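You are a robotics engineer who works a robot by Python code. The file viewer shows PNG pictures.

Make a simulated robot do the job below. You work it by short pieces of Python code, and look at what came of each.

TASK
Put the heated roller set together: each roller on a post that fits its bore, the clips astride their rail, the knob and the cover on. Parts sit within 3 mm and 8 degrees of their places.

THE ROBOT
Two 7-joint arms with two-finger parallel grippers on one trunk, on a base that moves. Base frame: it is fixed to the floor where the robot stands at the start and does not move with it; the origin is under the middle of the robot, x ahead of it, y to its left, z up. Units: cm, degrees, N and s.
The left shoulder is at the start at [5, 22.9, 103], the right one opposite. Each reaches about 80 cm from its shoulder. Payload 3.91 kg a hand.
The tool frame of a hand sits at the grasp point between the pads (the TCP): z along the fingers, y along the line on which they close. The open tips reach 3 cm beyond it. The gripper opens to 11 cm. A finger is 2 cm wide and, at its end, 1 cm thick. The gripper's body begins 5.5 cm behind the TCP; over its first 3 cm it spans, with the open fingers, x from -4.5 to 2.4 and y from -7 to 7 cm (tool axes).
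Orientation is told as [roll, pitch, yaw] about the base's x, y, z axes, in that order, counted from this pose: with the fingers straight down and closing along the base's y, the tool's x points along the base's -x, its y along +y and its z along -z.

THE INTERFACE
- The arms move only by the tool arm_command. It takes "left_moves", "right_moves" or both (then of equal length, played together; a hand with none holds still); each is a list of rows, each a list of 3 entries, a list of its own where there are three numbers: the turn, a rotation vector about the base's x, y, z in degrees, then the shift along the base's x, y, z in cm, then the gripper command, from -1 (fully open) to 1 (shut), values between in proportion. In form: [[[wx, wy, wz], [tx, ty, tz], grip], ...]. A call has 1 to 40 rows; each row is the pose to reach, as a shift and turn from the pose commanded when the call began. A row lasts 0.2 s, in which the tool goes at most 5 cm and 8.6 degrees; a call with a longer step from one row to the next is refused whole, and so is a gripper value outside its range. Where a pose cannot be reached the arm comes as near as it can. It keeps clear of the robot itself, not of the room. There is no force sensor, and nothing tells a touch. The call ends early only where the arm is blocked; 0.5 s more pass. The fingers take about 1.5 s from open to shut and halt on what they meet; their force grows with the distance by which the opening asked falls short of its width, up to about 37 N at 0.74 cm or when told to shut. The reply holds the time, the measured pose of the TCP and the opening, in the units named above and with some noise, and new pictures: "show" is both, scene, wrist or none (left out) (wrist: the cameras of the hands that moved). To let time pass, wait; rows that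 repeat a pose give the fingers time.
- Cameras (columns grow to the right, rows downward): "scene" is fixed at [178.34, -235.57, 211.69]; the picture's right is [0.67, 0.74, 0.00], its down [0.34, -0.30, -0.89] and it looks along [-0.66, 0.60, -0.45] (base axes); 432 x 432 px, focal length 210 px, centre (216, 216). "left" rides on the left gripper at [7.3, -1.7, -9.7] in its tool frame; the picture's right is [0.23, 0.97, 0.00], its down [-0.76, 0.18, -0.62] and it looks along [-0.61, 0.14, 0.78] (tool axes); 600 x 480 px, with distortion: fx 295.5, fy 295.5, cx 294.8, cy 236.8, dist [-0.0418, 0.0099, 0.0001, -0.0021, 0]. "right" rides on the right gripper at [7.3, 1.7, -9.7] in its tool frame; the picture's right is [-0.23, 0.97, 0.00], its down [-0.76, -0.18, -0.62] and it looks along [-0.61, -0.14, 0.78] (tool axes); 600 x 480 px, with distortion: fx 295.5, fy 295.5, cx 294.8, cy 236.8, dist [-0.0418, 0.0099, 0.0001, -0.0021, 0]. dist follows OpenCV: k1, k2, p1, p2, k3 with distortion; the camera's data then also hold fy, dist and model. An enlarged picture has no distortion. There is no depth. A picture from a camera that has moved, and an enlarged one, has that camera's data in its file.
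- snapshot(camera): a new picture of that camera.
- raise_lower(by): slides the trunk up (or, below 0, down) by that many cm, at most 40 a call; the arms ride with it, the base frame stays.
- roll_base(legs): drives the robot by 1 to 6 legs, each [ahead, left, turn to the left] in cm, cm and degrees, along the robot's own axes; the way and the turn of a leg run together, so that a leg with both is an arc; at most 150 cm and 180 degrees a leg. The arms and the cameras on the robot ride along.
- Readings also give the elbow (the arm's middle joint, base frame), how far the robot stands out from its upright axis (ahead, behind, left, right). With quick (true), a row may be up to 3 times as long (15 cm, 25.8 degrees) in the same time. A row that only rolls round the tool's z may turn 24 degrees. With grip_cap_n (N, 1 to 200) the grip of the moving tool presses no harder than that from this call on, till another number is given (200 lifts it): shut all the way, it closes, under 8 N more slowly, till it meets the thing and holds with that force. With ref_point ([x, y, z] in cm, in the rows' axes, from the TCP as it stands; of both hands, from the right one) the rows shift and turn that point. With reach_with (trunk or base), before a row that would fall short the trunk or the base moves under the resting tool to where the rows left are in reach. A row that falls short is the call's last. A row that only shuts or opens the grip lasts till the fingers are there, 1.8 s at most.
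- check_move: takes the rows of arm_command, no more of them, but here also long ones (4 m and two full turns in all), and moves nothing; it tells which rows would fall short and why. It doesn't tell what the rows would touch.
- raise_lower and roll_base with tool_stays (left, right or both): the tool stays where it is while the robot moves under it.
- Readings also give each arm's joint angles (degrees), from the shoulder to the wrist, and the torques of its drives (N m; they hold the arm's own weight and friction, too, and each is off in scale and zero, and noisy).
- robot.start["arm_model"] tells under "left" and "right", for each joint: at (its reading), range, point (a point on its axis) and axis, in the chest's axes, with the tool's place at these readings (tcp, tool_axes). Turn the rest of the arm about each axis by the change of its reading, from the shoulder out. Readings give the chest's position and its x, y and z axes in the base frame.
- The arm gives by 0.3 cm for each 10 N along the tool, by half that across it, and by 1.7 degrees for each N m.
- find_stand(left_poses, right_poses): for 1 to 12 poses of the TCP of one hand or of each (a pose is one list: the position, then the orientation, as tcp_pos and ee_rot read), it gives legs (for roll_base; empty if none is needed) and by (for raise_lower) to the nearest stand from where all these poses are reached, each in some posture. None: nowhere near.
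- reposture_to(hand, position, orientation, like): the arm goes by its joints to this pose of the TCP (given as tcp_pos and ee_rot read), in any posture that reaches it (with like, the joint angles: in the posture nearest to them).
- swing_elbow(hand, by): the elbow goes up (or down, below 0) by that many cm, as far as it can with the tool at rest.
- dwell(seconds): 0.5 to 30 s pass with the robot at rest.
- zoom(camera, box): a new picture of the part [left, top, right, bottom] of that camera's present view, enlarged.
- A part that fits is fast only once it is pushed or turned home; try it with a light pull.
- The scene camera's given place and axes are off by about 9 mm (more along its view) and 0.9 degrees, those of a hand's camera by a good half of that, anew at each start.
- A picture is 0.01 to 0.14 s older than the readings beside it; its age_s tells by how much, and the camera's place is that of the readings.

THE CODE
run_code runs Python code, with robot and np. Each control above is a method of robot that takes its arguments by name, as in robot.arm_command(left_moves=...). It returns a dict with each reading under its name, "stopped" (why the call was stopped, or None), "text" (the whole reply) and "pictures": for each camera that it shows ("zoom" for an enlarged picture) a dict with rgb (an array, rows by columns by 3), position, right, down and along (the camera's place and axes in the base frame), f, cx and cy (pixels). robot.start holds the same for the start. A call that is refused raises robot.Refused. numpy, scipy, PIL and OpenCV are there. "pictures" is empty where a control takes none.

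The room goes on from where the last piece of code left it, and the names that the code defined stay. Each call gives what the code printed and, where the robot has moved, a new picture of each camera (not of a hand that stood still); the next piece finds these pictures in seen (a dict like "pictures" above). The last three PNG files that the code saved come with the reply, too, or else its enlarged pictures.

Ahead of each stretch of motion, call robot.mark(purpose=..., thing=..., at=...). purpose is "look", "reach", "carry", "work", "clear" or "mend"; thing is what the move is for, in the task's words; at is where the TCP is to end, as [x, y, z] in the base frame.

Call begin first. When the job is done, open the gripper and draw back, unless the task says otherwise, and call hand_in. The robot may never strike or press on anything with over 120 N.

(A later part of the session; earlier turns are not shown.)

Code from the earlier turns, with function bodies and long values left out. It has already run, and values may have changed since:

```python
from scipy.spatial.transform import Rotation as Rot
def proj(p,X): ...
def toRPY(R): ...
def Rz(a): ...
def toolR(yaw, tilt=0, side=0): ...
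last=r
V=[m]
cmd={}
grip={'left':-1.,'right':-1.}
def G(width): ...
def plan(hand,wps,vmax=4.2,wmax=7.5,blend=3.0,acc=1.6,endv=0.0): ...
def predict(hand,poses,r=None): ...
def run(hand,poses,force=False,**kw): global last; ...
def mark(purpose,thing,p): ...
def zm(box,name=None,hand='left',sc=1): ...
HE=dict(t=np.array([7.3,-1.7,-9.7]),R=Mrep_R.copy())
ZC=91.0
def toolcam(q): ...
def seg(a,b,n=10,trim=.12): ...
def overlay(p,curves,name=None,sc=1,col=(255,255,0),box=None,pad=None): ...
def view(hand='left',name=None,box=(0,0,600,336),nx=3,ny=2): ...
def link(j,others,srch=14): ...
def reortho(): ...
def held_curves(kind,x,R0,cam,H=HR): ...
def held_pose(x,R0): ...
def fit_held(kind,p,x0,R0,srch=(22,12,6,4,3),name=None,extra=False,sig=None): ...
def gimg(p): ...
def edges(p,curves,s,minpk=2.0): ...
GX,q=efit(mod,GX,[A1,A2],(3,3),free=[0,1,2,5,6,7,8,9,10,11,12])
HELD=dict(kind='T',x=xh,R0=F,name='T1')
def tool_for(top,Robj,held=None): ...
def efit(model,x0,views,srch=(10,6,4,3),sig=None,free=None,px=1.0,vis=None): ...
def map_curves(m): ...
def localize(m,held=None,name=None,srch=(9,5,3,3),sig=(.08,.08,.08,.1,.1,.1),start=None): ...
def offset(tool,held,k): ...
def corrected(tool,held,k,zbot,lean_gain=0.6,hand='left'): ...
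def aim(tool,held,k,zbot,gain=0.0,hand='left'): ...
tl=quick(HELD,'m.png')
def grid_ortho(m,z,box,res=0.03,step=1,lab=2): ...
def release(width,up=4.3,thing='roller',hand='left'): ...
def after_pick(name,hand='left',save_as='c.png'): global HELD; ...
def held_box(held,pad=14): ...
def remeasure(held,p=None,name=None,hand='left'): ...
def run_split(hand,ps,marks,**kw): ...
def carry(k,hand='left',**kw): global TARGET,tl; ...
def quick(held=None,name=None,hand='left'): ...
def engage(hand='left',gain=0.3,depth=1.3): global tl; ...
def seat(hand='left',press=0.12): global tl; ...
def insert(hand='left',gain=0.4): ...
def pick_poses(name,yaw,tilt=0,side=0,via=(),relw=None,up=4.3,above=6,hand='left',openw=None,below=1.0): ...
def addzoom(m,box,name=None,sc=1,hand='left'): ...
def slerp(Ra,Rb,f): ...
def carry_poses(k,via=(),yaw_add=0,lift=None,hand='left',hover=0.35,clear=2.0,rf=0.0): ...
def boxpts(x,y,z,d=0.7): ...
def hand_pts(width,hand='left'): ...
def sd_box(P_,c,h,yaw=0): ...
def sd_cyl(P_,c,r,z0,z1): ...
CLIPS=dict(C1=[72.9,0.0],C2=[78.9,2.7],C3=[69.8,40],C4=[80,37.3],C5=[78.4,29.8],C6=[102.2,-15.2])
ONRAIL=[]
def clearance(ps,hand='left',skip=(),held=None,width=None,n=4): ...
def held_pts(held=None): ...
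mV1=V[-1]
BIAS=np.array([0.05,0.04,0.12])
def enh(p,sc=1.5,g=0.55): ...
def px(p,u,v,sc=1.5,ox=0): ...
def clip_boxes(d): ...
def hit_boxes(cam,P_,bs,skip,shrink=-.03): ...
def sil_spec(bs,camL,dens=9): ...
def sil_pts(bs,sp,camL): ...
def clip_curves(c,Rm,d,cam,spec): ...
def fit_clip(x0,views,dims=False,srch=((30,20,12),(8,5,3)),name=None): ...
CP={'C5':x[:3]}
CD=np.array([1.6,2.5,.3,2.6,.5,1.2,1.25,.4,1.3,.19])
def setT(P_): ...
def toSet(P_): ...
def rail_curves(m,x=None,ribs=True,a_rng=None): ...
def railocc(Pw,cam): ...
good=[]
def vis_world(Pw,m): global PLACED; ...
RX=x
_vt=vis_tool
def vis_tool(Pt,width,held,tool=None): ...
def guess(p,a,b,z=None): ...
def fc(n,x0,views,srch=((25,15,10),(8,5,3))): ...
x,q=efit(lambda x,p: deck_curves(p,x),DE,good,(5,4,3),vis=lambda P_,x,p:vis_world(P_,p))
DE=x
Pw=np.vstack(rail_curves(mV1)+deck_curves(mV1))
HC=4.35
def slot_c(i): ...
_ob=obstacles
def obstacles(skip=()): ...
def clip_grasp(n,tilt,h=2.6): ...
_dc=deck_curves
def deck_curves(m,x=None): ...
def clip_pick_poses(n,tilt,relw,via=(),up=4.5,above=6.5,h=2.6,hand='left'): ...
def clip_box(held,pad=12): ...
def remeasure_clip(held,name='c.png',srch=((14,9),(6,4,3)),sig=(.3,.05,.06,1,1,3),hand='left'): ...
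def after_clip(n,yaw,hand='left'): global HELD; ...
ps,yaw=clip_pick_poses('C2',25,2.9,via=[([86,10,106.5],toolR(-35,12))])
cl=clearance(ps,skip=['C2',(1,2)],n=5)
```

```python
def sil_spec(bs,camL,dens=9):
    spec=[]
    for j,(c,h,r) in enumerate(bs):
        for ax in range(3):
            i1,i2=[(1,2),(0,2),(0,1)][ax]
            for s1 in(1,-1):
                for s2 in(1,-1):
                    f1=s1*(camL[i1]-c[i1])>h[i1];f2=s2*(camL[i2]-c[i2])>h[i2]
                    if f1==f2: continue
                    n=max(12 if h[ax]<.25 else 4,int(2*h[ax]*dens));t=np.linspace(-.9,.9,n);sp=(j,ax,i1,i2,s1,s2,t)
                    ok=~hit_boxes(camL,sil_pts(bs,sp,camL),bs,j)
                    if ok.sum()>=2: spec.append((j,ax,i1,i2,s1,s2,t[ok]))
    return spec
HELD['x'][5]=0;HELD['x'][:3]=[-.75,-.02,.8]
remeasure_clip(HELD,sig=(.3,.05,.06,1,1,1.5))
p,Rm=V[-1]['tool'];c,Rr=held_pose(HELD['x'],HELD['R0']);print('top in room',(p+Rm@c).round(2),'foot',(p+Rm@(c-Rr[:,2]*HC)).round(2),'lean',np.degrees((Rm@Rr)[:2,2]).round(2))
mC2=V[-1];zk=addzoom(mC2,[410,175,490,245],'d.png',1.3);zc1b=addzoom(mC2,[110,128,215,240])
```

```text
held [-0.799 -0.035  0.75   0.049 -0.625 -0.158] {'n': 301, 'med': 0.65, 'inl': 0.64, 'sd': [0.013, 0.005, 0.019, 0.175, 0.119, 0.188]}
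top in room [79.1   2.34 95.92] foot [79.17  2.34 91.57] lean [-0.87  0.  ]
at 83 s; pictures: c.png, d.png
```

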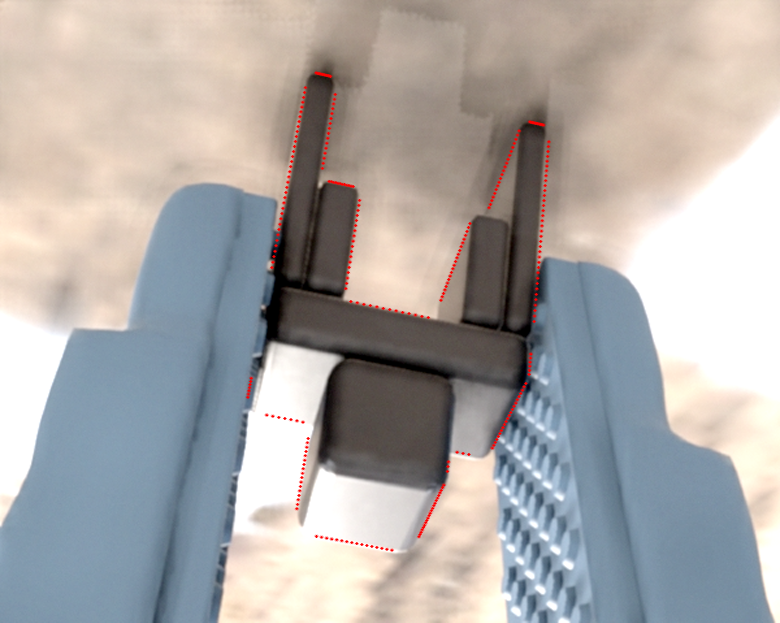

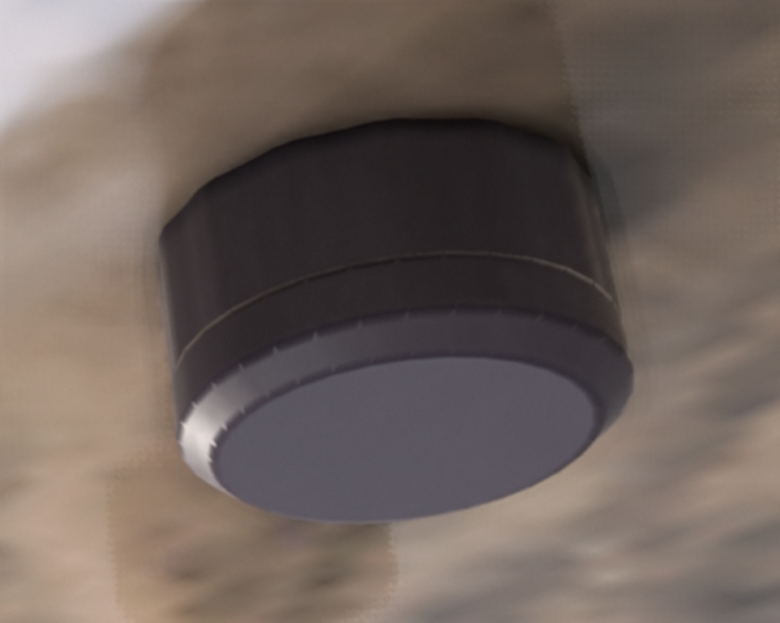

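```python
z=zm(clip_box(HELD));t=toolcam(z);w=last['left_grip_width']
def pose_c(x,held=HELD,H=None):
    c,Rr=held_pose(x[:6],held['R0']);return c-Rr[:,2]*(H or HC),Rr
x=np.r_[-.79,-.012,.78,0,0,0,CD];c,Rr=pose_c(x);sp=sil_spec(clip_boxes(CD),Rr.T@(HE['t']-c),14)
x,q=efit(lambda x,p: clip_curves(*pose_c(x,H=x[9]+x[10]+x[12]),x[6:],HE['t'],sp),x,[t],(6,4,3),sig=np.r_[.1,.02,.03,.3,.2,.3,.01,.05,.03,.02,.02,.03,.03,.03,.05,.02],vis=lambda P_,x,p:_vt(P_,w+.35,None));print(x.round(3),q)
CD=x[6:].copy();HC=CD[3]+CD[4]+CD[6];HELD['x']=x[:6].copy();HELD['H']=HC;print(HC)
def clip_tool(i,dz,held=None):
    held=held or HELD;c,Rr=held_pose(held['x'],held['R0']);Rt=Rz(GX[2])@Rr.T
    return slot_c(i)+[0,0,dz]-Rt@(c-Rr[:,2]*HC)-BIAS,Rt
def clip_pts(held=None):
    held=held or HELD;c,Rr=held_pose(held['x'],held['R0']);return boxpts((-.8,.8),(-1.25,1.25),(-HC,0),.6)@Rr.T+c
def clip_carry_poses(i,via=(),hand='left',hover=1.7,zc=6.0,lift=None):
    ph,Rt=clip_tool(i,hover);p0,R0=cmd[hand];top=ph+[0,0,zc-hover]
    wps=[([p0[0],p0[1],lift or top[2]],R0)]+[(np.array(v[0],float),v[1]) for v in via]+[(top,Rt),(ph+[0,0,1.2],Rt,None,2.2),(ph,Rt,None,.6)]
    return plan(hand,wps,blend=3.0),ph,Rt
def clip_off(tool,i):
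    c,Rr=held_pose(HELD['x'],HELD['R0']);Rw=tool[1]@Rr;bot=tool[0]+tool[1]@c-Rw[:,2]*HC
    print('foot-place',(bot-slot_c(i)).round(3),'lean',np.degrees(Rw[:2,2]).round(2),'yaw %.2f'%(np.degrees(np.arctan2(Rw[1,0],Rw[0,0]))-GX[2]));return bot
R0=cmd['left'][1]
via=[([84,24,107],toolR(-28,25)),([93,36,108],toolR(-3,25))]
ps,ph,Rt=clip_carry_poses(6,via,lift=103);print(predict('left',ps),toRPY(Rt));print(np.round([p[0] for p in ps],1))
print(clearance(ps,held=clip_pts(),width=2.5,skip=['counter','rail','deck'],n=6))
```

```text
[-0.845 -0.023  0.775 -0.181 -0.387 -0.19   1.602  2.476  0.264  2.608
  0.538  1.182  1.246  0.421  1.306  0.203] {'n': 306, 'med': 0.24, 'inl': 0.84, 'sd': [0.034, 0.006, 0.031, 0.156, 0.099, 0.469, 0.01, 0.01, 0.005, 0.022, 0.014, 0.014, 0.021, 0.004, 0.014, 0.05]}
4.3919242178931786
{'err': np.float64(0.01), 'elbow_v': np.float64(37.2), 'elbow_z': np.float64(123.9), 'margin': array([113.,  25.,  69.,  19.,  59.,  54., 148.]), 'q': array([ 52.7,  79.4, -59.7,  39.5,  96.1, -56.5, -11.3]), 'n': 21} [ -0.38719508 -24.90768011   0.33850313]
[[ 79.    3.2  97.2]
 [ 79.    3.2  99.9]
 [ 79.3   4.1 102.8]
 [ 79.9   6.8 103.7]
 [ 80.6   9.7 104.2]
 [ 81.3  12.6 104.8]
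 [ 82.   15.5 105.4]
 [ 82.7  18.4 105.9]
 [ 83.4  21.3 106.5]
 [ 84.4  24.3 107. ]
 [ 86.6  27.5 107.3]
 [ 89.   30.7 107.6]
 [ 91.4  33.9 107.8]
 [ 94.5  35.9 107.8]
 [ 98.4  36.3 107.3]
 [102.4  36.6 106.7]
 [105.1  36.7 106.1]
 [105.5  36.8 104.3]
 [105.5  36.8 103.1]
 [105.5  36.8 102.5]
 [105.5  36.8 102. ]]
[((1.37, 12), ('held', (1, 4))), ((2.31, 20), ('held', 'base')), ((2.38, 0), ('fingers', 'C1')), ((2.7, 20), ('fingers', (3, 4))), ((2.96, 15), ('fingers', (2, 4))), ((2.98, 14), ('held', (2, 4)))]
at 83 s; pictures: 368_zoom.png
```

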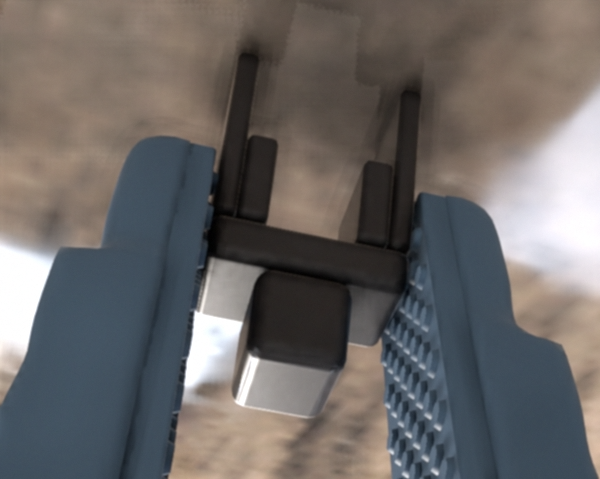

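```python
def clip_carry(i,via=(),hand='left',**kw):
    global tl,TARGET
    ps,ph,Rt=clip_carry_poses(i,via,hand,**kw);TARGET=i
    cl=clearance(ps,held=clip_pts(),width=2.5,skip=['counter','rail','deck'],n=4);print(cl);assert cl[0][0][0]>.2
    mark('carry','clip',ph-[0,0,1.7]);run(hand,ps)
    tl=quick(HELD,'m.png',hand);clip_off(tl,i)
    z=zm(clip_box(HELD,25),hand=hand);t=toolcam(z);c,Rr=pose_c(HELD['x'],HELD);sp=sil_spec(clip_boxes(CD),Rr.T@(HE['t']-c),14)
    P_=np.vstack(clip_curves(c,Rr,CD,HE['t'],sp));t['rgb']=enh(z,1);overlay(t,[P_[_vt(P_,2.85,None)]],'c.png',1.3,col=(255,0,0))
via=[([84,24,107.5],toolR(-28,25)),([92.5,36.3,108.6],toolR(-3,25))]
clip_carry(6,via,lift=103)
```

```text
[((1.99, 12), ('held', (1, 4))), ((2.31, 20), ('held', 'base')), ((2.38, 0), ('fingers', 'C1')), ((2.7, 20), ('fingers', (3, 4)))]
t 87.8 rows 21 tcp [105.2   36.83 102.03] dp [-0.27  0.08  0.03] dw [ 0.2  0.  -0.1] grip 2.47 q [50.5, 80.4, -58.1, 41.6, 95.9, -56.0, -10.2] elbow [ 68.  30. 124.] stopped None
loc [ 0.093 -0.04  -0.015  0.005  0.041  0.043] {'n': 62, 'med': 0.21, 'inl': 0.82, 'sd': [0.027, 0.009, 0.015, 0.082, 0.096, 0.091]}
tool-cmd [-0.189  0.013  0.06 ] [ 0.21 -0.05 -0.01]
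foot-place [-0.235 -0.01   1.641] lean [-0.05 -0.21] yaw -0.02
at 88 s; pictures: scene, left, m.png, c.png
```

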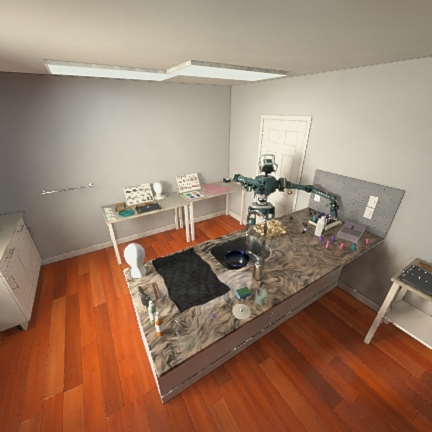

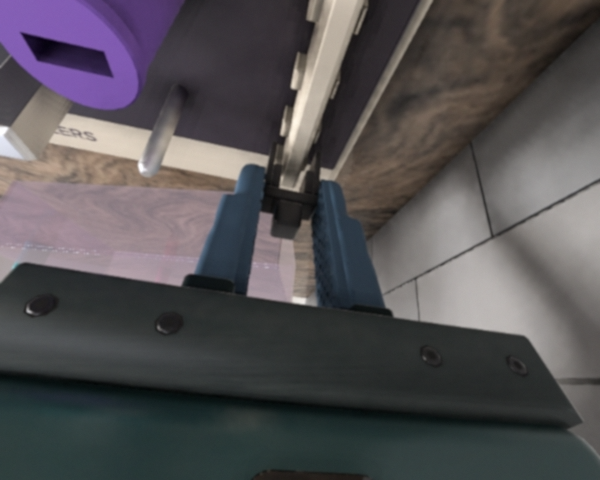

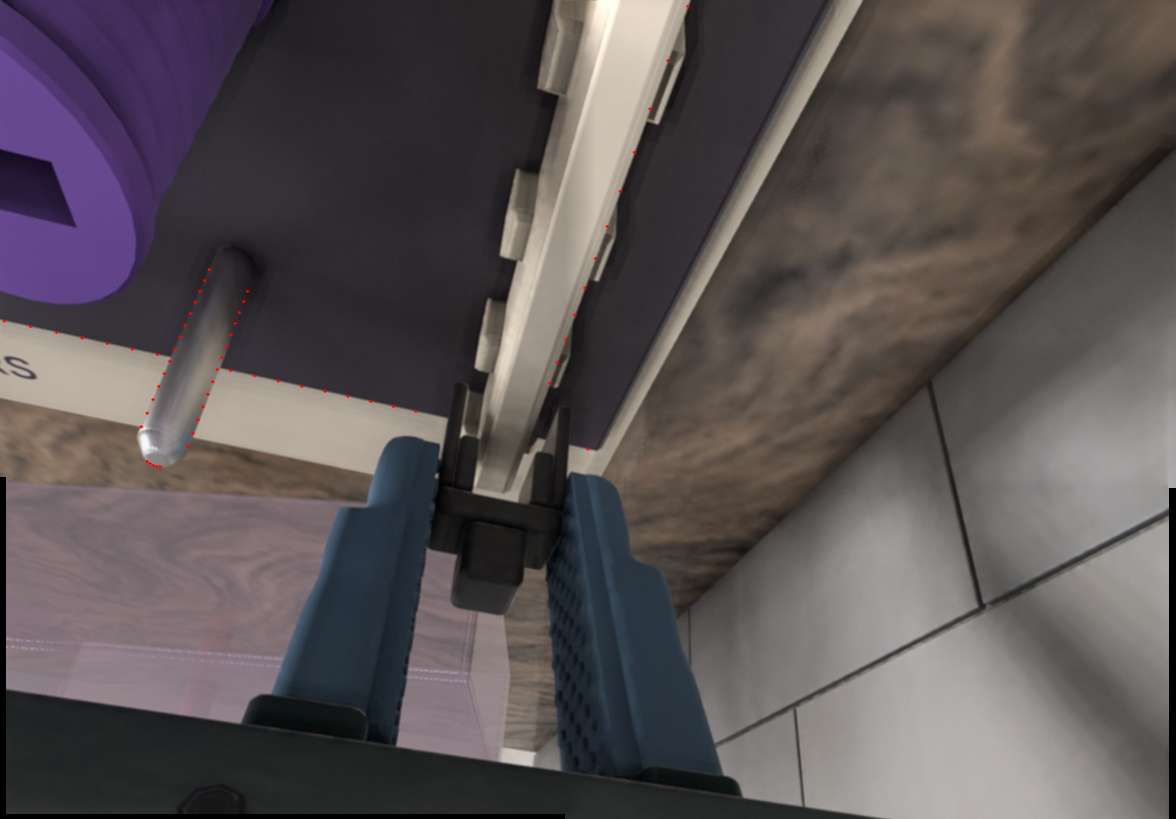

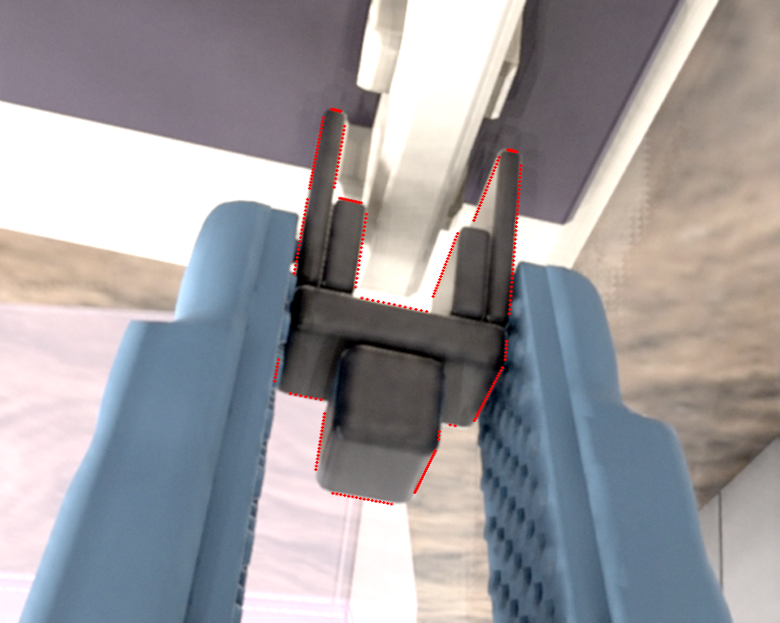

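```python
def clip_seat(hand='left',gain=.5,press=.1):
    global tl
    pc,Rt=clip_tool(TARGET,0);e=tl[0]-cmd[hand][0]-BIAS;pc=pc-gain*e*[1,1,0]-[0,0,press];h=cmd[hand][0][2]-pc[2]
    run(hand,[(pc+[0,0,h*f],Rt,1.) for f in (.85,.65,.45,.25,.08,0)])
    tl=quick(HELD,'m.png',hand);clip_off(tl,TARGET);print(last[hand+'_joint torques'])
    z=zm(clip_box(HELD,25),hand=hand);t=toolcam(z);c,Rr=pose_c(HELD['x'],HELD);sp=sil_spec(clip_boxes(CD),Rr.T@(HE['t']-c),14)
    P_=np.vstack(clip_curves(c,Rr,CD,HE['t'],sp));t['rgb']=enh(z,1);overlay(t,[P_[_vt(P_,2.85,None)]],'c.png',1.3,col=(255,0,0))
def rail_curves(m,x=None,ribs=True,a_rng=None):
    x=RX if x is None else x
    b,w,zt,ch,ci,a,hl,rt,rh,pt,rw=x;zd=GX[5];cam=toSet(m['position']);cs=[];b0=RX[0];pt=2.7
    a0,a1=a-hl+.3,a+hl-.3;sd=-1 if cam[1]<b0 else 1;off=abs(cam[1]-b0)
    if off>.95:
        for i in range(6): cs.append(seg([a+(i-2.5)*pt-.6,b+sd*w,zd],[a+(i-2.5)*pt+.6,b+sd*w,zd],5,0))
        for i in range(1,6):
            ac=a+(i-3)*pt;cs.append(seg([ac-rw,b+sd*(w+rt),zd],[ac+rw,b+sd*(w+rt),zd],4,.2))
            for s_ in(1,-1):
                if s_*(cam[0]-ac)>1.5: cs.append(seg([ac+s_*rw,b+sd*(w+rt),zd],[ac+s_*rw,b+sd*(w+.1),zd],6,.25))
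    slope=off/(cam[2]-98)
    if slope>1.1: cs.append(seg([a0,b-sd*(w-ci),zt],[a1,b-sd*(w-ci),zt],30,0))
    elif slope<.9: cs.append(seg([a0,b-sd*w,zt-ch],[a1,b-sd*w,zt-ch],30,0))
    return [setT(c) for c in cs]
EXTRA=[rail_curves,deck_curves]
tl=localize(V[-1],HELD);clip_off(tl,6)
clip_seat()
```

```text
loc [ 0.105 -0.042 -0.018  0.014  0.078  0.034] {'n': 96, 'med': 0.21, 'inl': 0.82, 'sd': [0.014, 0.007, 0.012, 0.073, 0.108, 0.062]}
foot-place [-0.226 -0.012  1.638] lean [-0.01 -0.22] yaw -0.02
t 89.3 rows 6 tcp [105.51  36.82 100.36] dp [-0.07  0.06  0.16] dw [ 0.2 -0.2 -0.1] grip 2.47 q [49.9, 77.7, -57.7, 37.5, 96.4, -54.8, -12.6] elbow [ 69.  30. 123.] stopped None
loc [ 0.116 -0.006 -0.01   0.025  0.172  0.019] {'n': 95, 'med': 0.21, 'inl': 0.77, 'sd': [0.011, 0.005, 0.011, 0.077, 0.114, 0.058]}
tool-cmd [0.059 0.06  0.222] [ 0.23 -0.01 -0.03]
foot-place [0.123 0.053 0.002] lean [-0.01 -0.23] yaw -0.03
[9.88, 7.6, 3.44, 0.22, 0.01, 0.54, -0.01]
at 89 s; pictures: scene, left, m.png, c.png
```

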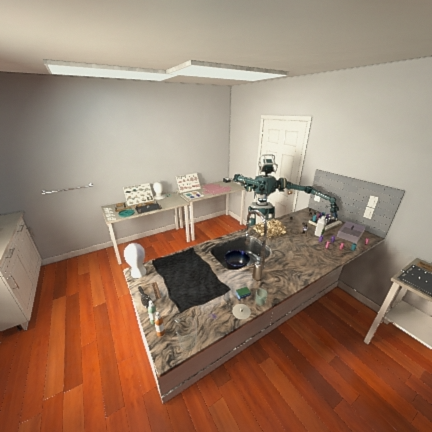

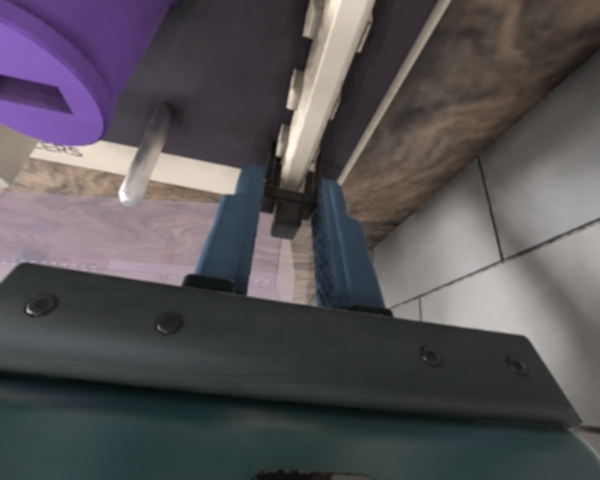

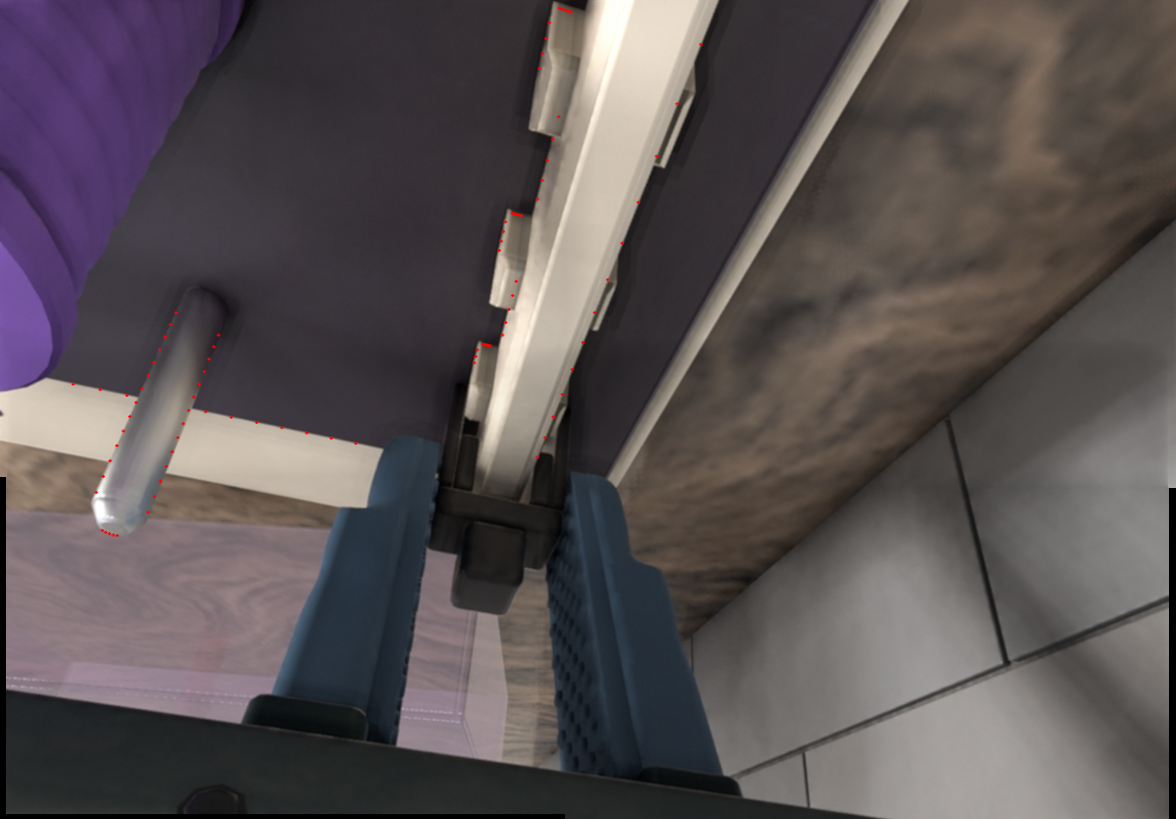

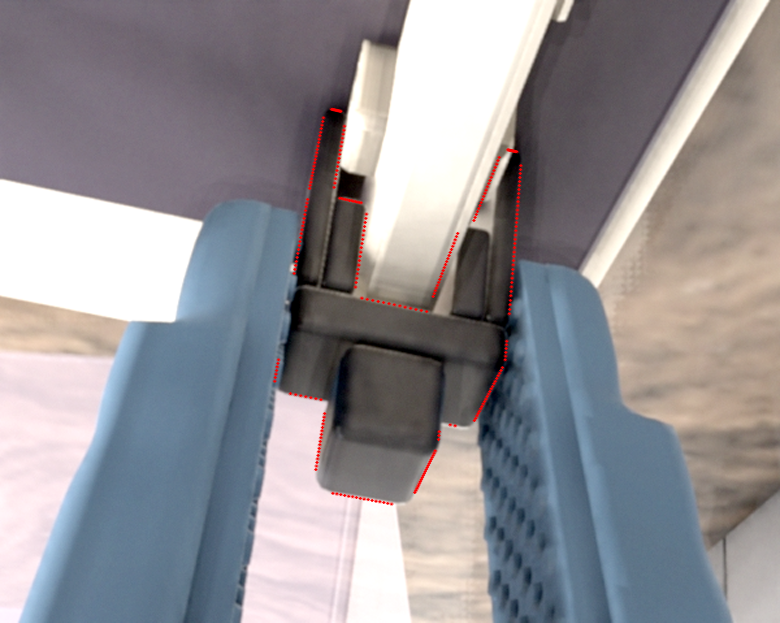

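```python
ONRAIL.append(round(slot_c(6)[0],2))
x,q=fit_clip(CP['C1'],[zc1b],False,((20,12),(6,4,3)));print('C1',x[:3].round(2),q)
ps,yaw=clip_pick_poses('C6',18,3.2,via=[([101,20,107],toolR(0,21)),([101,-6,106.5],toolR(0,18))],up=6.5,above=7.5)
print(predict('left',ps));print(np.round([p[0] for p in ps],1));cl=clearance(ps,skip=['C6','rail','clip107'],n=6);print(cl);assert cl[0][0][0]>.6
run_split('left',ps,[(0,'clear','clip'),(1,'reach','clip')])
def after_clip(n,yaw,hand='left'):
    global HELD
    m=view(hand,box=(0,0,600,300),nx=2,ny=1);p,Rm=m['tool'];o=CP[n]
    c=Rm.T@(np.array([o[0],o[1],ZC+HC+.08])-p);print('expected',c.round(3));c[1]=-.018
    R0=Rm.T@Rz(yaw);b=R0[:,1];R0=Rot.from_rotvec(np.cross(b,[0,1.,0])).as_matrix()@R0
    HELD=dict(kind='C',x=np.r_[c,0,0,0],R0=R0,name=n,H=HC);remeasure_clip(HELD,sig=(.2,.03,.04,.4,.3,.6));CLIPS.pop(n)
    c,Rr=held_pose(HELD['x'],R0);print('top in room',(p+Rm@c).round(2),'lean',np.degrees((Rm@Rr)[:2,2]).round(2))
after_clip('C6',yaw)
```

```text
C1 [73.25 -0.59 99.77] {'n': 213, 'med': 0.7, 'inl': 0.62, 'sd': [0.002, 0.004, 0.148]}
{'err': np.float64(0.01), 'elbow_v': np.float64(32.3), 'elbow_z': np.float64(116.9), 'margin': array([ 99.,  54.,  82.,  35.,  68.,  28., 118.]), 'q': array([ 65.4,  31. , -65.3,  53.5,  52.2, -75.2,  53.4]), 'n': 23}
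[[105.6  36.8 100.2]
 [105.6  36.8 101.4]
 [105.6  36.8 104.1]
 [105.4  36.1 106.3]
 [104.5  32.9 106.8]
 [103.4  28.9 106.8]
 [102.4  25.  106.9]
 [101.3  21.1 107. ]
 [101.   17.  106.9]
 [101.   13.  106.9]
 [101.    8.9 106.8]
 [101.    4.8 106.7]
 [101.    0.7 106.6]
 [101.   -3.3 106.6]
 [101.2  -7.3 106.1]
 [101.8 -11.2 104.9]
 [102.3 -14.4 103.7]
 [102.4 -15.3 101.8]
 [102.4 -15.3  99.4]
 [102.4 -15.3  97.4]
 [102.4 -15.3  96.6]
 [102.4 -15.3  96.1]
 [102.4 -15.3  96.1]]
[((1.16, 21), ('body', 'dropper')), ((1.34, 0), ('fingers', 'deck')), ((1.46, 22), ('fingers', 'counter')), ((1.87, 0), ('camera', (1, 4))), ((2.07, 9), ('fingers', (2, 2))), ((2.09, 0), ('fingers', 'base'))]
t 89.9 rows 1 tcp [105.47  36.78 100.37] dp [-0.11  0.01  0.17] dw [-0.2  0.  -0.1] grip 3.13 q [50.0, 77.7, -57.6, 37.3, 96.6, -55.2, -12.8] elbow [ 69.  30. 123.] stopped None
t 95.5 rows 22 tcp [102.33 -15.17  96.35] dp [-0.07  0.17  0.28] dw [-0.1 -0.2  0.1] grip 2.48 q [66.0, 32.0, -66.9, 54.7, 53.3, -75.1, 54.4] elbow [ 77.   7. 117.] stopped None
expected [-0.557 -0.242  0.6  ]
held [-0.572 -0.018  0.621 -0.023 -0.215  0.632] {'n': 291, 'med': 0.65, 'inl': 0.68, 'sd': [0.013, 0.004, 0.017, 0.15, 0.073, 0.18]}
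top in room [103.1  -15.11  95.9 ] lean [ 0.63 -0.16]
at 96 s; pictures: scene, left, c.png
```

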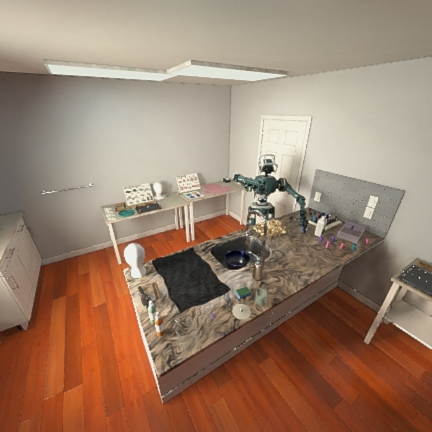

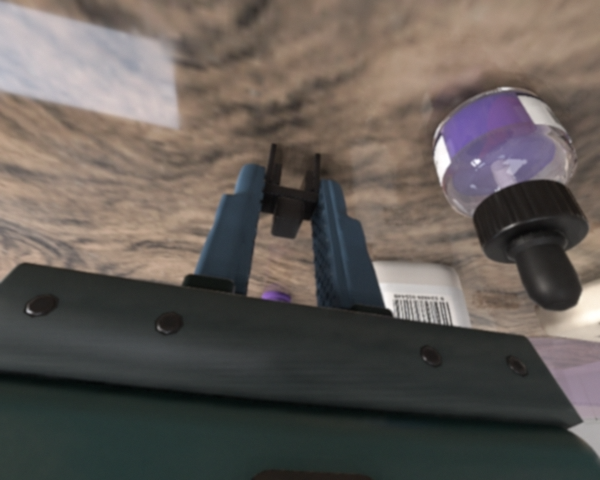

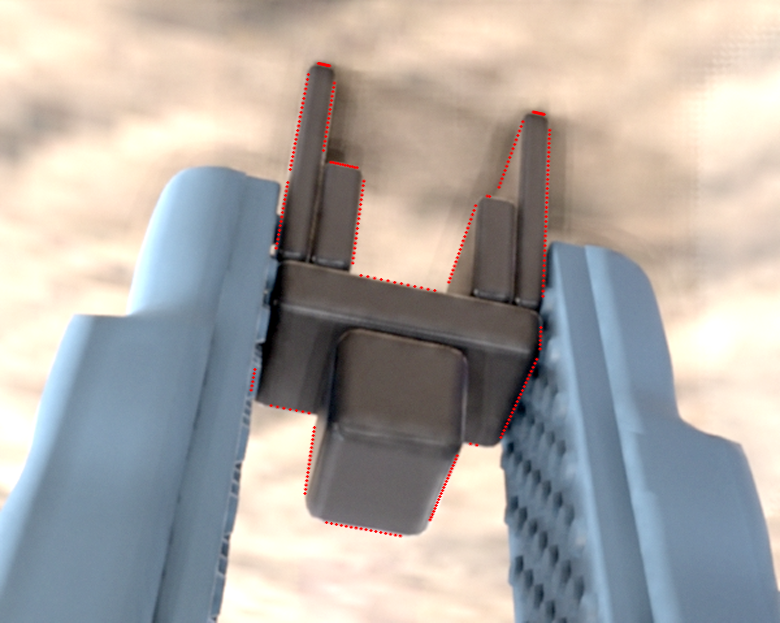

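```python
R0=cmd['left'][1]
via=[([101,-2,108.3],R0),([101.5,30,108.3],R0)]
ps,ph,Rt=clip_carry_poses(5,via,lift=105,zc=7);print(predict('left',ps),toRPY(Rt))
clip_carry(5,via,lift=105,zc=7)
```

```text
{'err': np.float64(0.01), 'elbow_v': np.float64(32.6), 'elbow_z': np.float64(117.6), 'margin': array([ 98.,  55.,  80.,  42.,  69.,  27., 117.]), 'q': array([ 52. ,  82.1, -60.2,  43.9,  95.2, -62.4,  -8.3]), 'n': 21} [ -0.21547486 -18.84046775   0.18190215]
[((1.0, 20), ('fingers', 'clip107')), ((1.15, 20), ('held', 'clip107')), ((1.65, 14), ('held', (2, 4))), ((1.74, 0), ('body', 'dropper'))]
t 100.0 rows 21 tcp [103.07  36.8  102.16] dp [-0.05  0.06  0.11] dw [-0.1 -0.1 -0.3] grip 2.47 q [48.0, 81.5, -54.4, 43.2, 93.7, -63.1, -9.2] elbow [ 68.  31. 124.] stopped None
loc [ 0.118  0.057 -0.039  0.063  0.15  -0.038] {'n': 94, 'med': 0.24, 'inl': 0.83, 'sd': [0.016, 0.01, 0.02, 0.116, 0.124, 0.063]}
tool-cmd [-0.017  0.164  0.122] [ 0.11  0.17 -0.3 ]
foot-place [-0.081  0.129  1.7  ] lean [ 0.17 -0.11] yaw -0.30
at 100 s; pictures: scene, left, m.png, c.png
```

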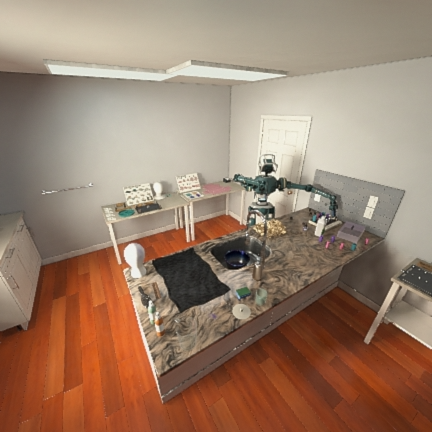

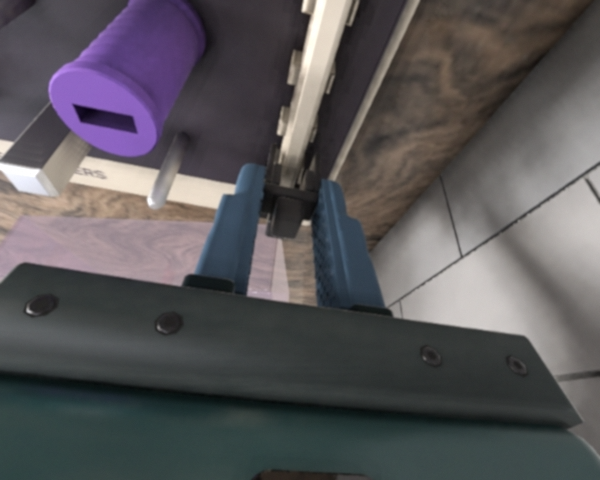

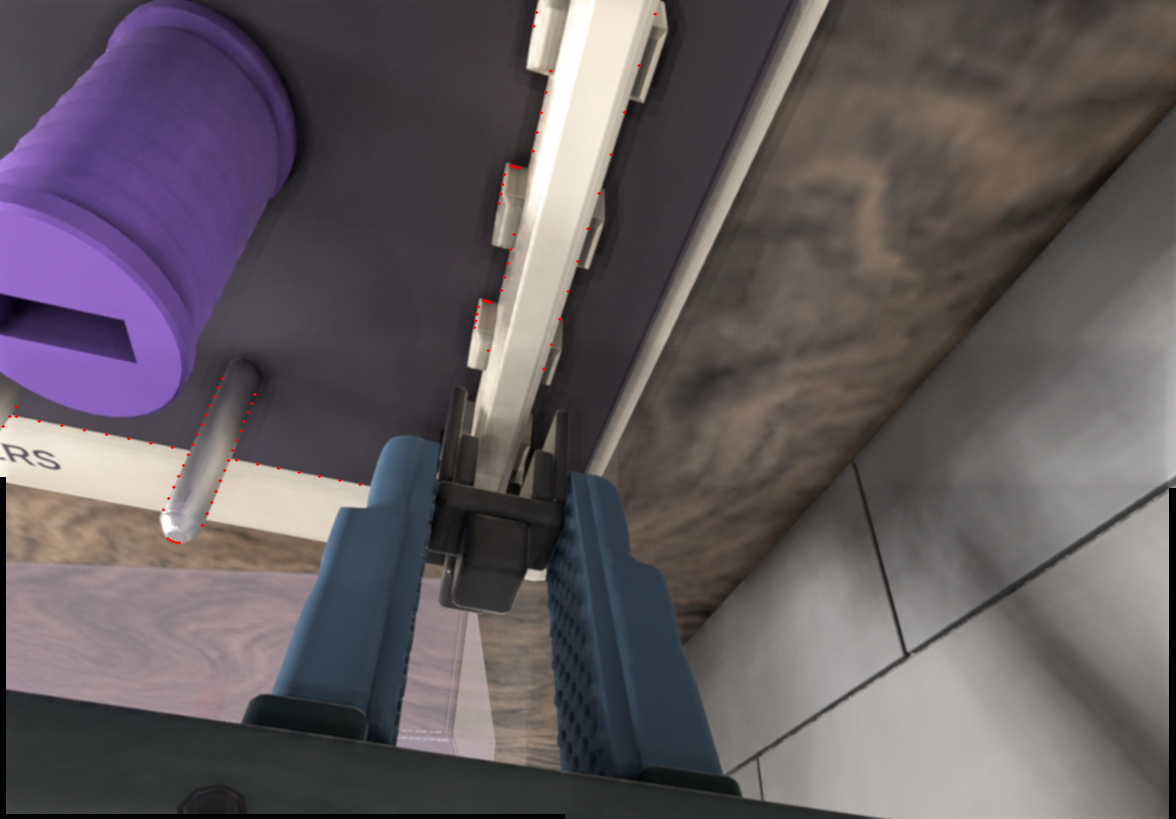

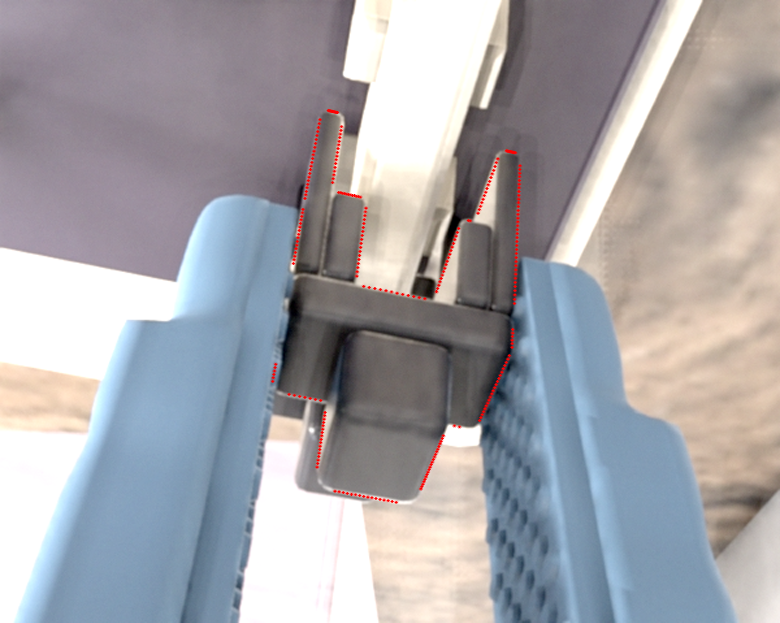

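```python
clip_seat(gain=.4)
```

```text
t 101.4 rows 6 tcp [103.08  36.76 100.51] dp [-0.07  0.07  0.26] dw [ 0.  -0.2 -0.2] grip 2.47 q [46.1, 80.1, -54.6, 41.8, 94.8, -60.9, -9.8] elbow [ 68.  30. 124.] stopped None
loc [ 0.154  0.011 -0.015 -0.006  0.075 -0.114] {'n': 88, 'med': 0.4, 'inl': 0.81, 'sd': [0.014, 0.006, 0.019, 0.088, 0.189, 0.064]}
tool-cmd [0.016 0.05  0.174] [ 0.07 -0.02 -0.29]
foot-place [-0.006 -0.037 -0.045] lean [-0.02 -0.07] yaw -0.29
[7.09, 7.3, 2.91, 0.15, 0.1, 0.16, -0.01]
at 101 s; pictures: scene, left, m.png, c.png
```

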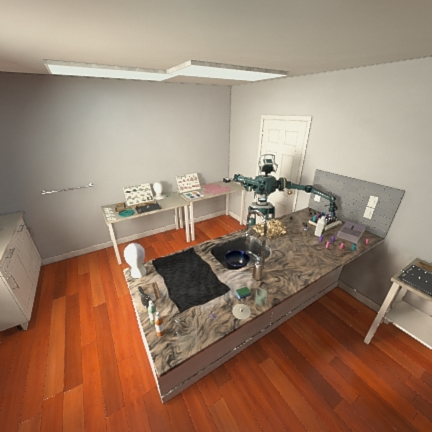

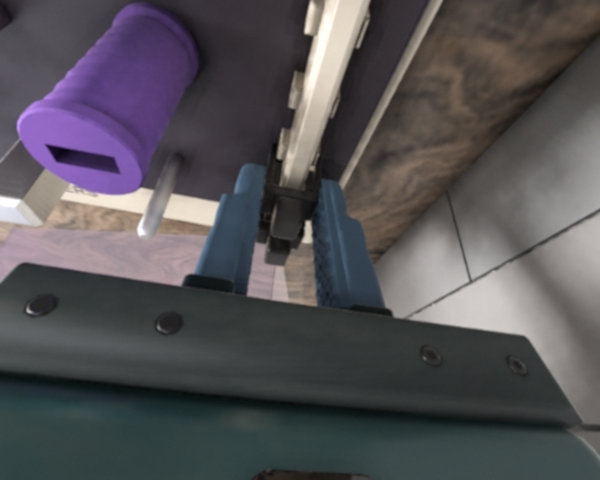

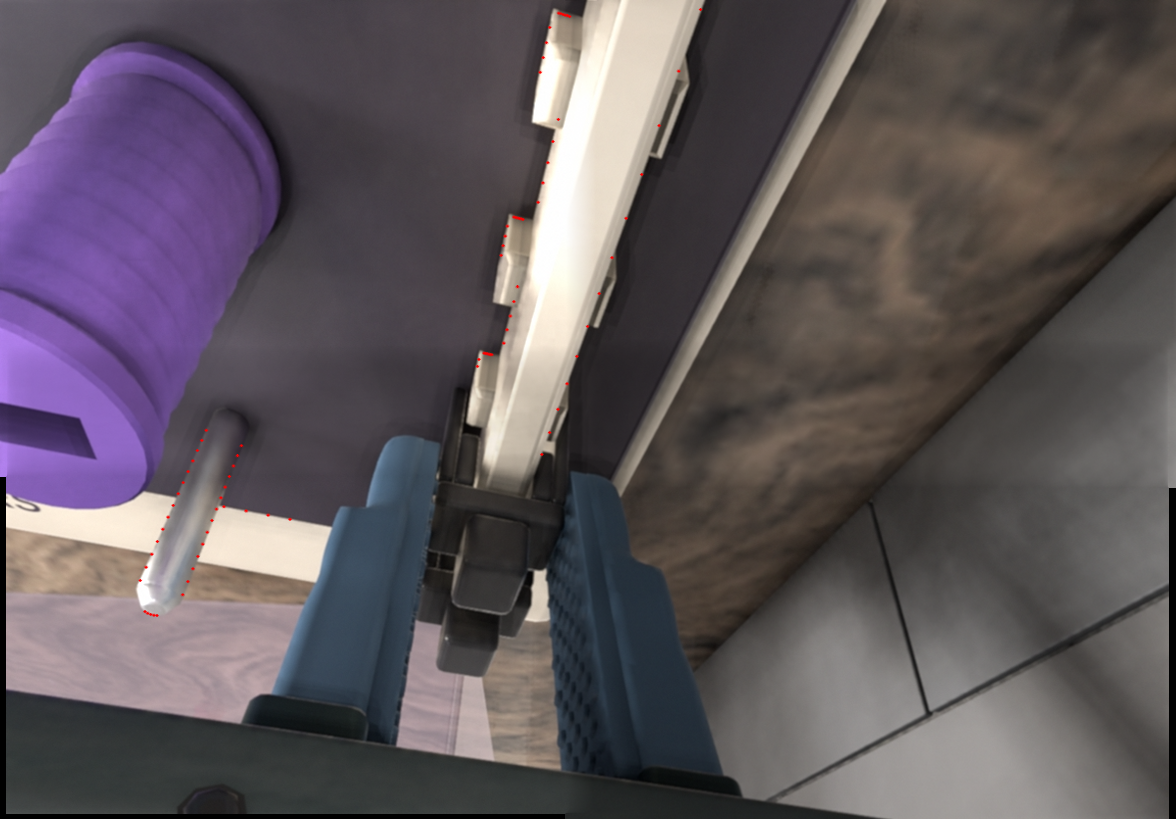

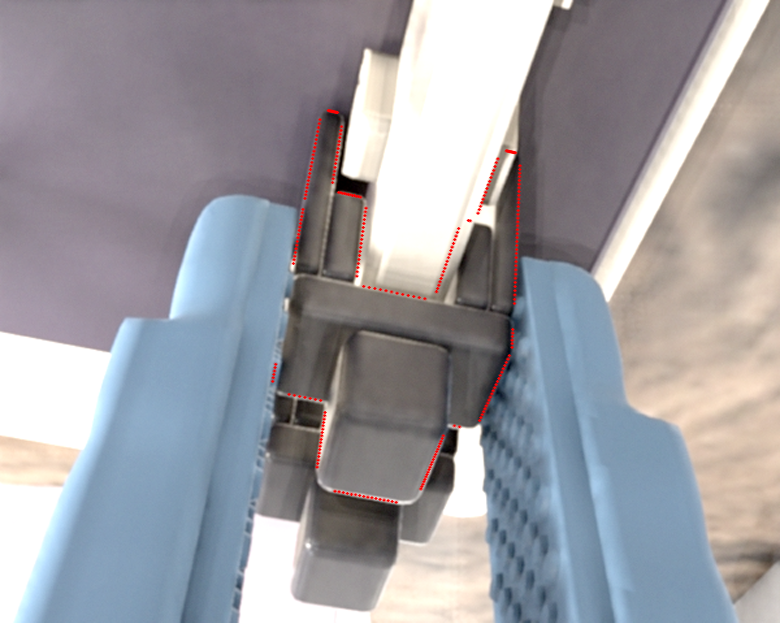

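```python
ONRAIL.append(round(slot_c(5)[0],2));CP['C1']=np.array([73.3,-0.55,100.3])
ps,yaw=clip_pick_poses('C1',13,3.2,via=[([93,29,107],toolR(-15,17)),([80,10,105],toolR(-60,14))],up=6.3,above=6)
print(predict('left',ps));print(np.round([p[0] for p in ps],1));cl=clearance(ps,skip=['C1','rail','clip104'],n=6);print(cl);assert cl[0][0][0]>.6
run_split('left',ps,[(0,'clear','clip'),(1,'reach','clip')])
after_clip('C1',yaw)
```

```text
{'err': np.float64(0.01), 'elbow_v': np.float64(36.0), 'elbow_z': np.float64(123.5), 'margin': array([101.,  36.,  83.,   9.,  61.,  47., 162.]), 'q': array([ 34.9,  84.5, -62.8, 131.3,  67.1, -59.7,   1.6]), 'n': 22}
[[ 1.031e+02  3.670e+01  1.003e+02]
 [ 1.031e+02  3.670e+01  1.015e+02]
 [ 1.031e+02  3.670e+01  1.041e+02]
 [ 1.026e+02  3.630e+01  1.063e+02]
 [ 9.990e+01  3.420e+01  1.067e+02]
 [ 9.670e+01  3.180e+01  1.068e+02]
 [ 9.350e+01  2.930e+01  1.070e+02]
 [ 9.120e+01  2.640e+01  1.067e+02]
 [ 8.910e+01  2.340e+01  1.064e+02]
 [ 8.710e+01  2.030e+01  1.061e+02]
 [ 8.500e+01  1.730e+01  1.058e+02]
 [ 8.290e+01  1.430e+01  1.055e+02]
 [ 8.090e+01  1.120e+01  1.051e+02]
 [ 7.870e+01  8.100e+00  1.045e+02]
 [ 7.650e+01  4.800e+00  1.035e+02]
 [ 7.440e+01  1.700e+00  1.026e+02]
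 [ 7.330e+01  1.000e-01  1.013e+02]
 [ 7.320e+01 -1.000e-01  9.910e+01]
 [ 7.320e+01 -1.000e-01  9.730e+01]
 [ 7.320e+01 -1.000e-01  9.670e+01]
 [ 7.320e+01 -1.000e-01  9.610e+01]
 [ 7.320e+01 -1.000e-01  9.610e+01]]
[((0.76, 0), ('fingers', 'clip107')), ((1.38, 0), ('fingers', 'deck')), ((1.52, 20), ('fingers', 'counter')), ((1.62, 0), ('fingers', (2, 4))), ((2.0, 7), ('fingers', (1, 4))), ((2.13, 0), ('fingers', 'base'))]
t 102.0 rows 1 tcp [103.1   36.63 100.19] dp [-0.04 -0.06 -0.06] dw [ 0.1 -0.1 -0.1] grip 3.26 q [45.7, 80.2, -54.7, 42.0, 95.0, -60.4, -9.7] elbow [ 68.  31. 124.] stopped None
t 107.3 rows 21 tcp [ 7.328e+01 -2.000e-02  9.620e+01] dp [0.07 0.05 0.08] dw [0.1 0.3 0. ] grip 2.46 q [32.4, 84.4, -59.8, 131.6, 67.4, -60.4, 1.7] elbow [ 66.  32. 124.] stopped None
expected [-0.469  0.094  0.452]
held [-0.476 -0.004  0.54   0.304 -0.136  0.388] {'n': 274, 'med': 0.42, 'inl': 0.77, 'sd': [0.013, 0.005, 0.015, 0.155, 0.068, 0.171]}
top in room [73.21 -0.59 95.83] lean [ 0.1  -0.38]
at 107 s; pictures: scene, left, c.png
```

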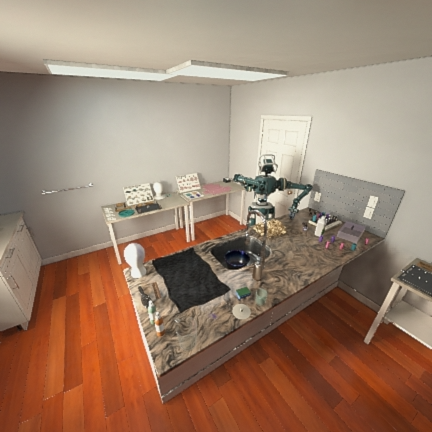

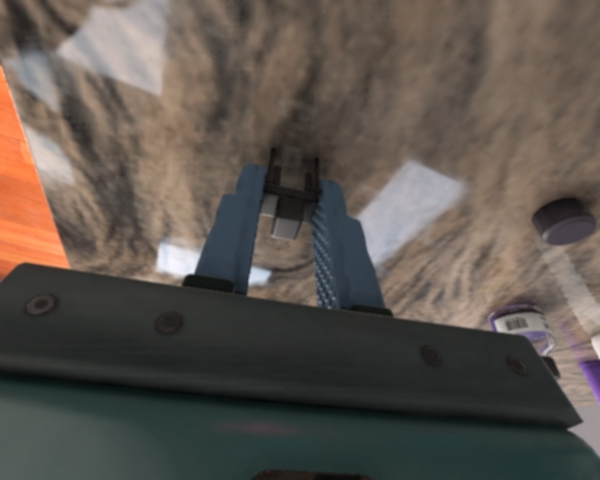

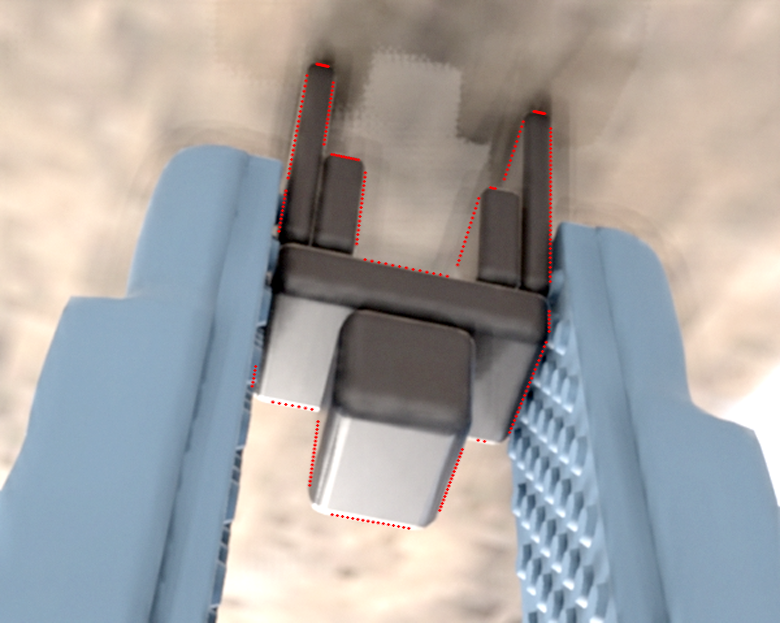

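```python
np.set_printoptions(suppress=True)
def clip_place(i,via,**kw):
    clip_carry(i,via,**kw);bot=clip_off(tl,i)-slot_c(i)
    if abs(bot[0])<.35 and abs(bot[1])<.25 and abs(bot[2]-1.7)<.3: clip_seat(gain=.35)
    else: print('NOT SET')
via=[([83,23,107.3],toolR(-28,13)),([92,36.3,108.4],toolR(-3,13))]
ps,ph,Rt=clip_carry_poses(4,via,lift=102.5);print(predict('left',ps),toRPY(Rt))
clip_place(4,via,lift=102.5)
```

```text
{'err': np.float64(0.01), 'elbow_v': np.float64(35.8), 'elbow_z': np.float64(124.4), 'margin': array([ 99.,  27.,  81.,   8.,  54.,  41., 165.]), 'q': array([ 38.2,  83. , -43.4,  46.9,  91.2, -69.4,  -7. ]), 'n': 20} [ -0.13606488 -13.2810402   -0.14541474]
[((1.06, 19), ('fingers', 'clip104')), ((1.15, 19), ('held', 'clip104')), ((1.5, 19), ('fingers', (2, 4))), ((2.12, 13), ('held', (1, 4)))]
t 111.6 rows 20 tcp [100.63  36.99 102.06] dp [ 0.06  0.27 -0.01] dw [ 0.2 -0.3 -0.2] grip 2.5 q [41.9, 84.0, -49.8, 47.3, 93.6, -68.0, -7.3] elbow [ 67.  32. 125.] stopped None
loc [ 0.107 -0.052  0.004 -0.003  0.028 -0.08 ] {'n': 89, 'med': 0.31, 'inl': 0.84, 'sd': [0.013, 0.008, 0.02, 0.086, 0.108, 0.045]}
tool-cmd [0.068 0.245 0.058] [ 0.26 -0.17 -0.29]
foot-place [0.033 0.224 1.64 ] lean [-0.18 -0.26] yaw -0.29
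foot-place [0.033 0.224 1.64 ] lean [-0.18 -0.26] yaw -0.29
t 113.3 rows 6 tcp [100.5   36.73 100.43] dp [-0.07  0.08  0.16] dw [-0.2  0.1 -0.2] grip 2.5 q [40.5, 82.6, -50.1, 46.0, 94.6, -66.4, -7.9] elbow [ 67.  31. 124.] stopped None
loc [ 0.169  0.028 -0.061 -0.014 -0.017 -0.188] {'n': 72, 'med': 0.43, 'inl': 0.85, 'sd': [0.012, 0.007, 0.029, 0.094, 0.106, 0.072]}
tool-cmd [0.099 0.081 0.112] [-0.16  0.13 -0.39]
foot-place [ 0.032 -0.048 -0.109] lean [0.13 0.16] yaw -0.39
[9.33, 8.52, 4.22, -0.23, 0.11, 0.23, -0.07]
at 113 s; pictures: scene, left, m.png, c.png
```

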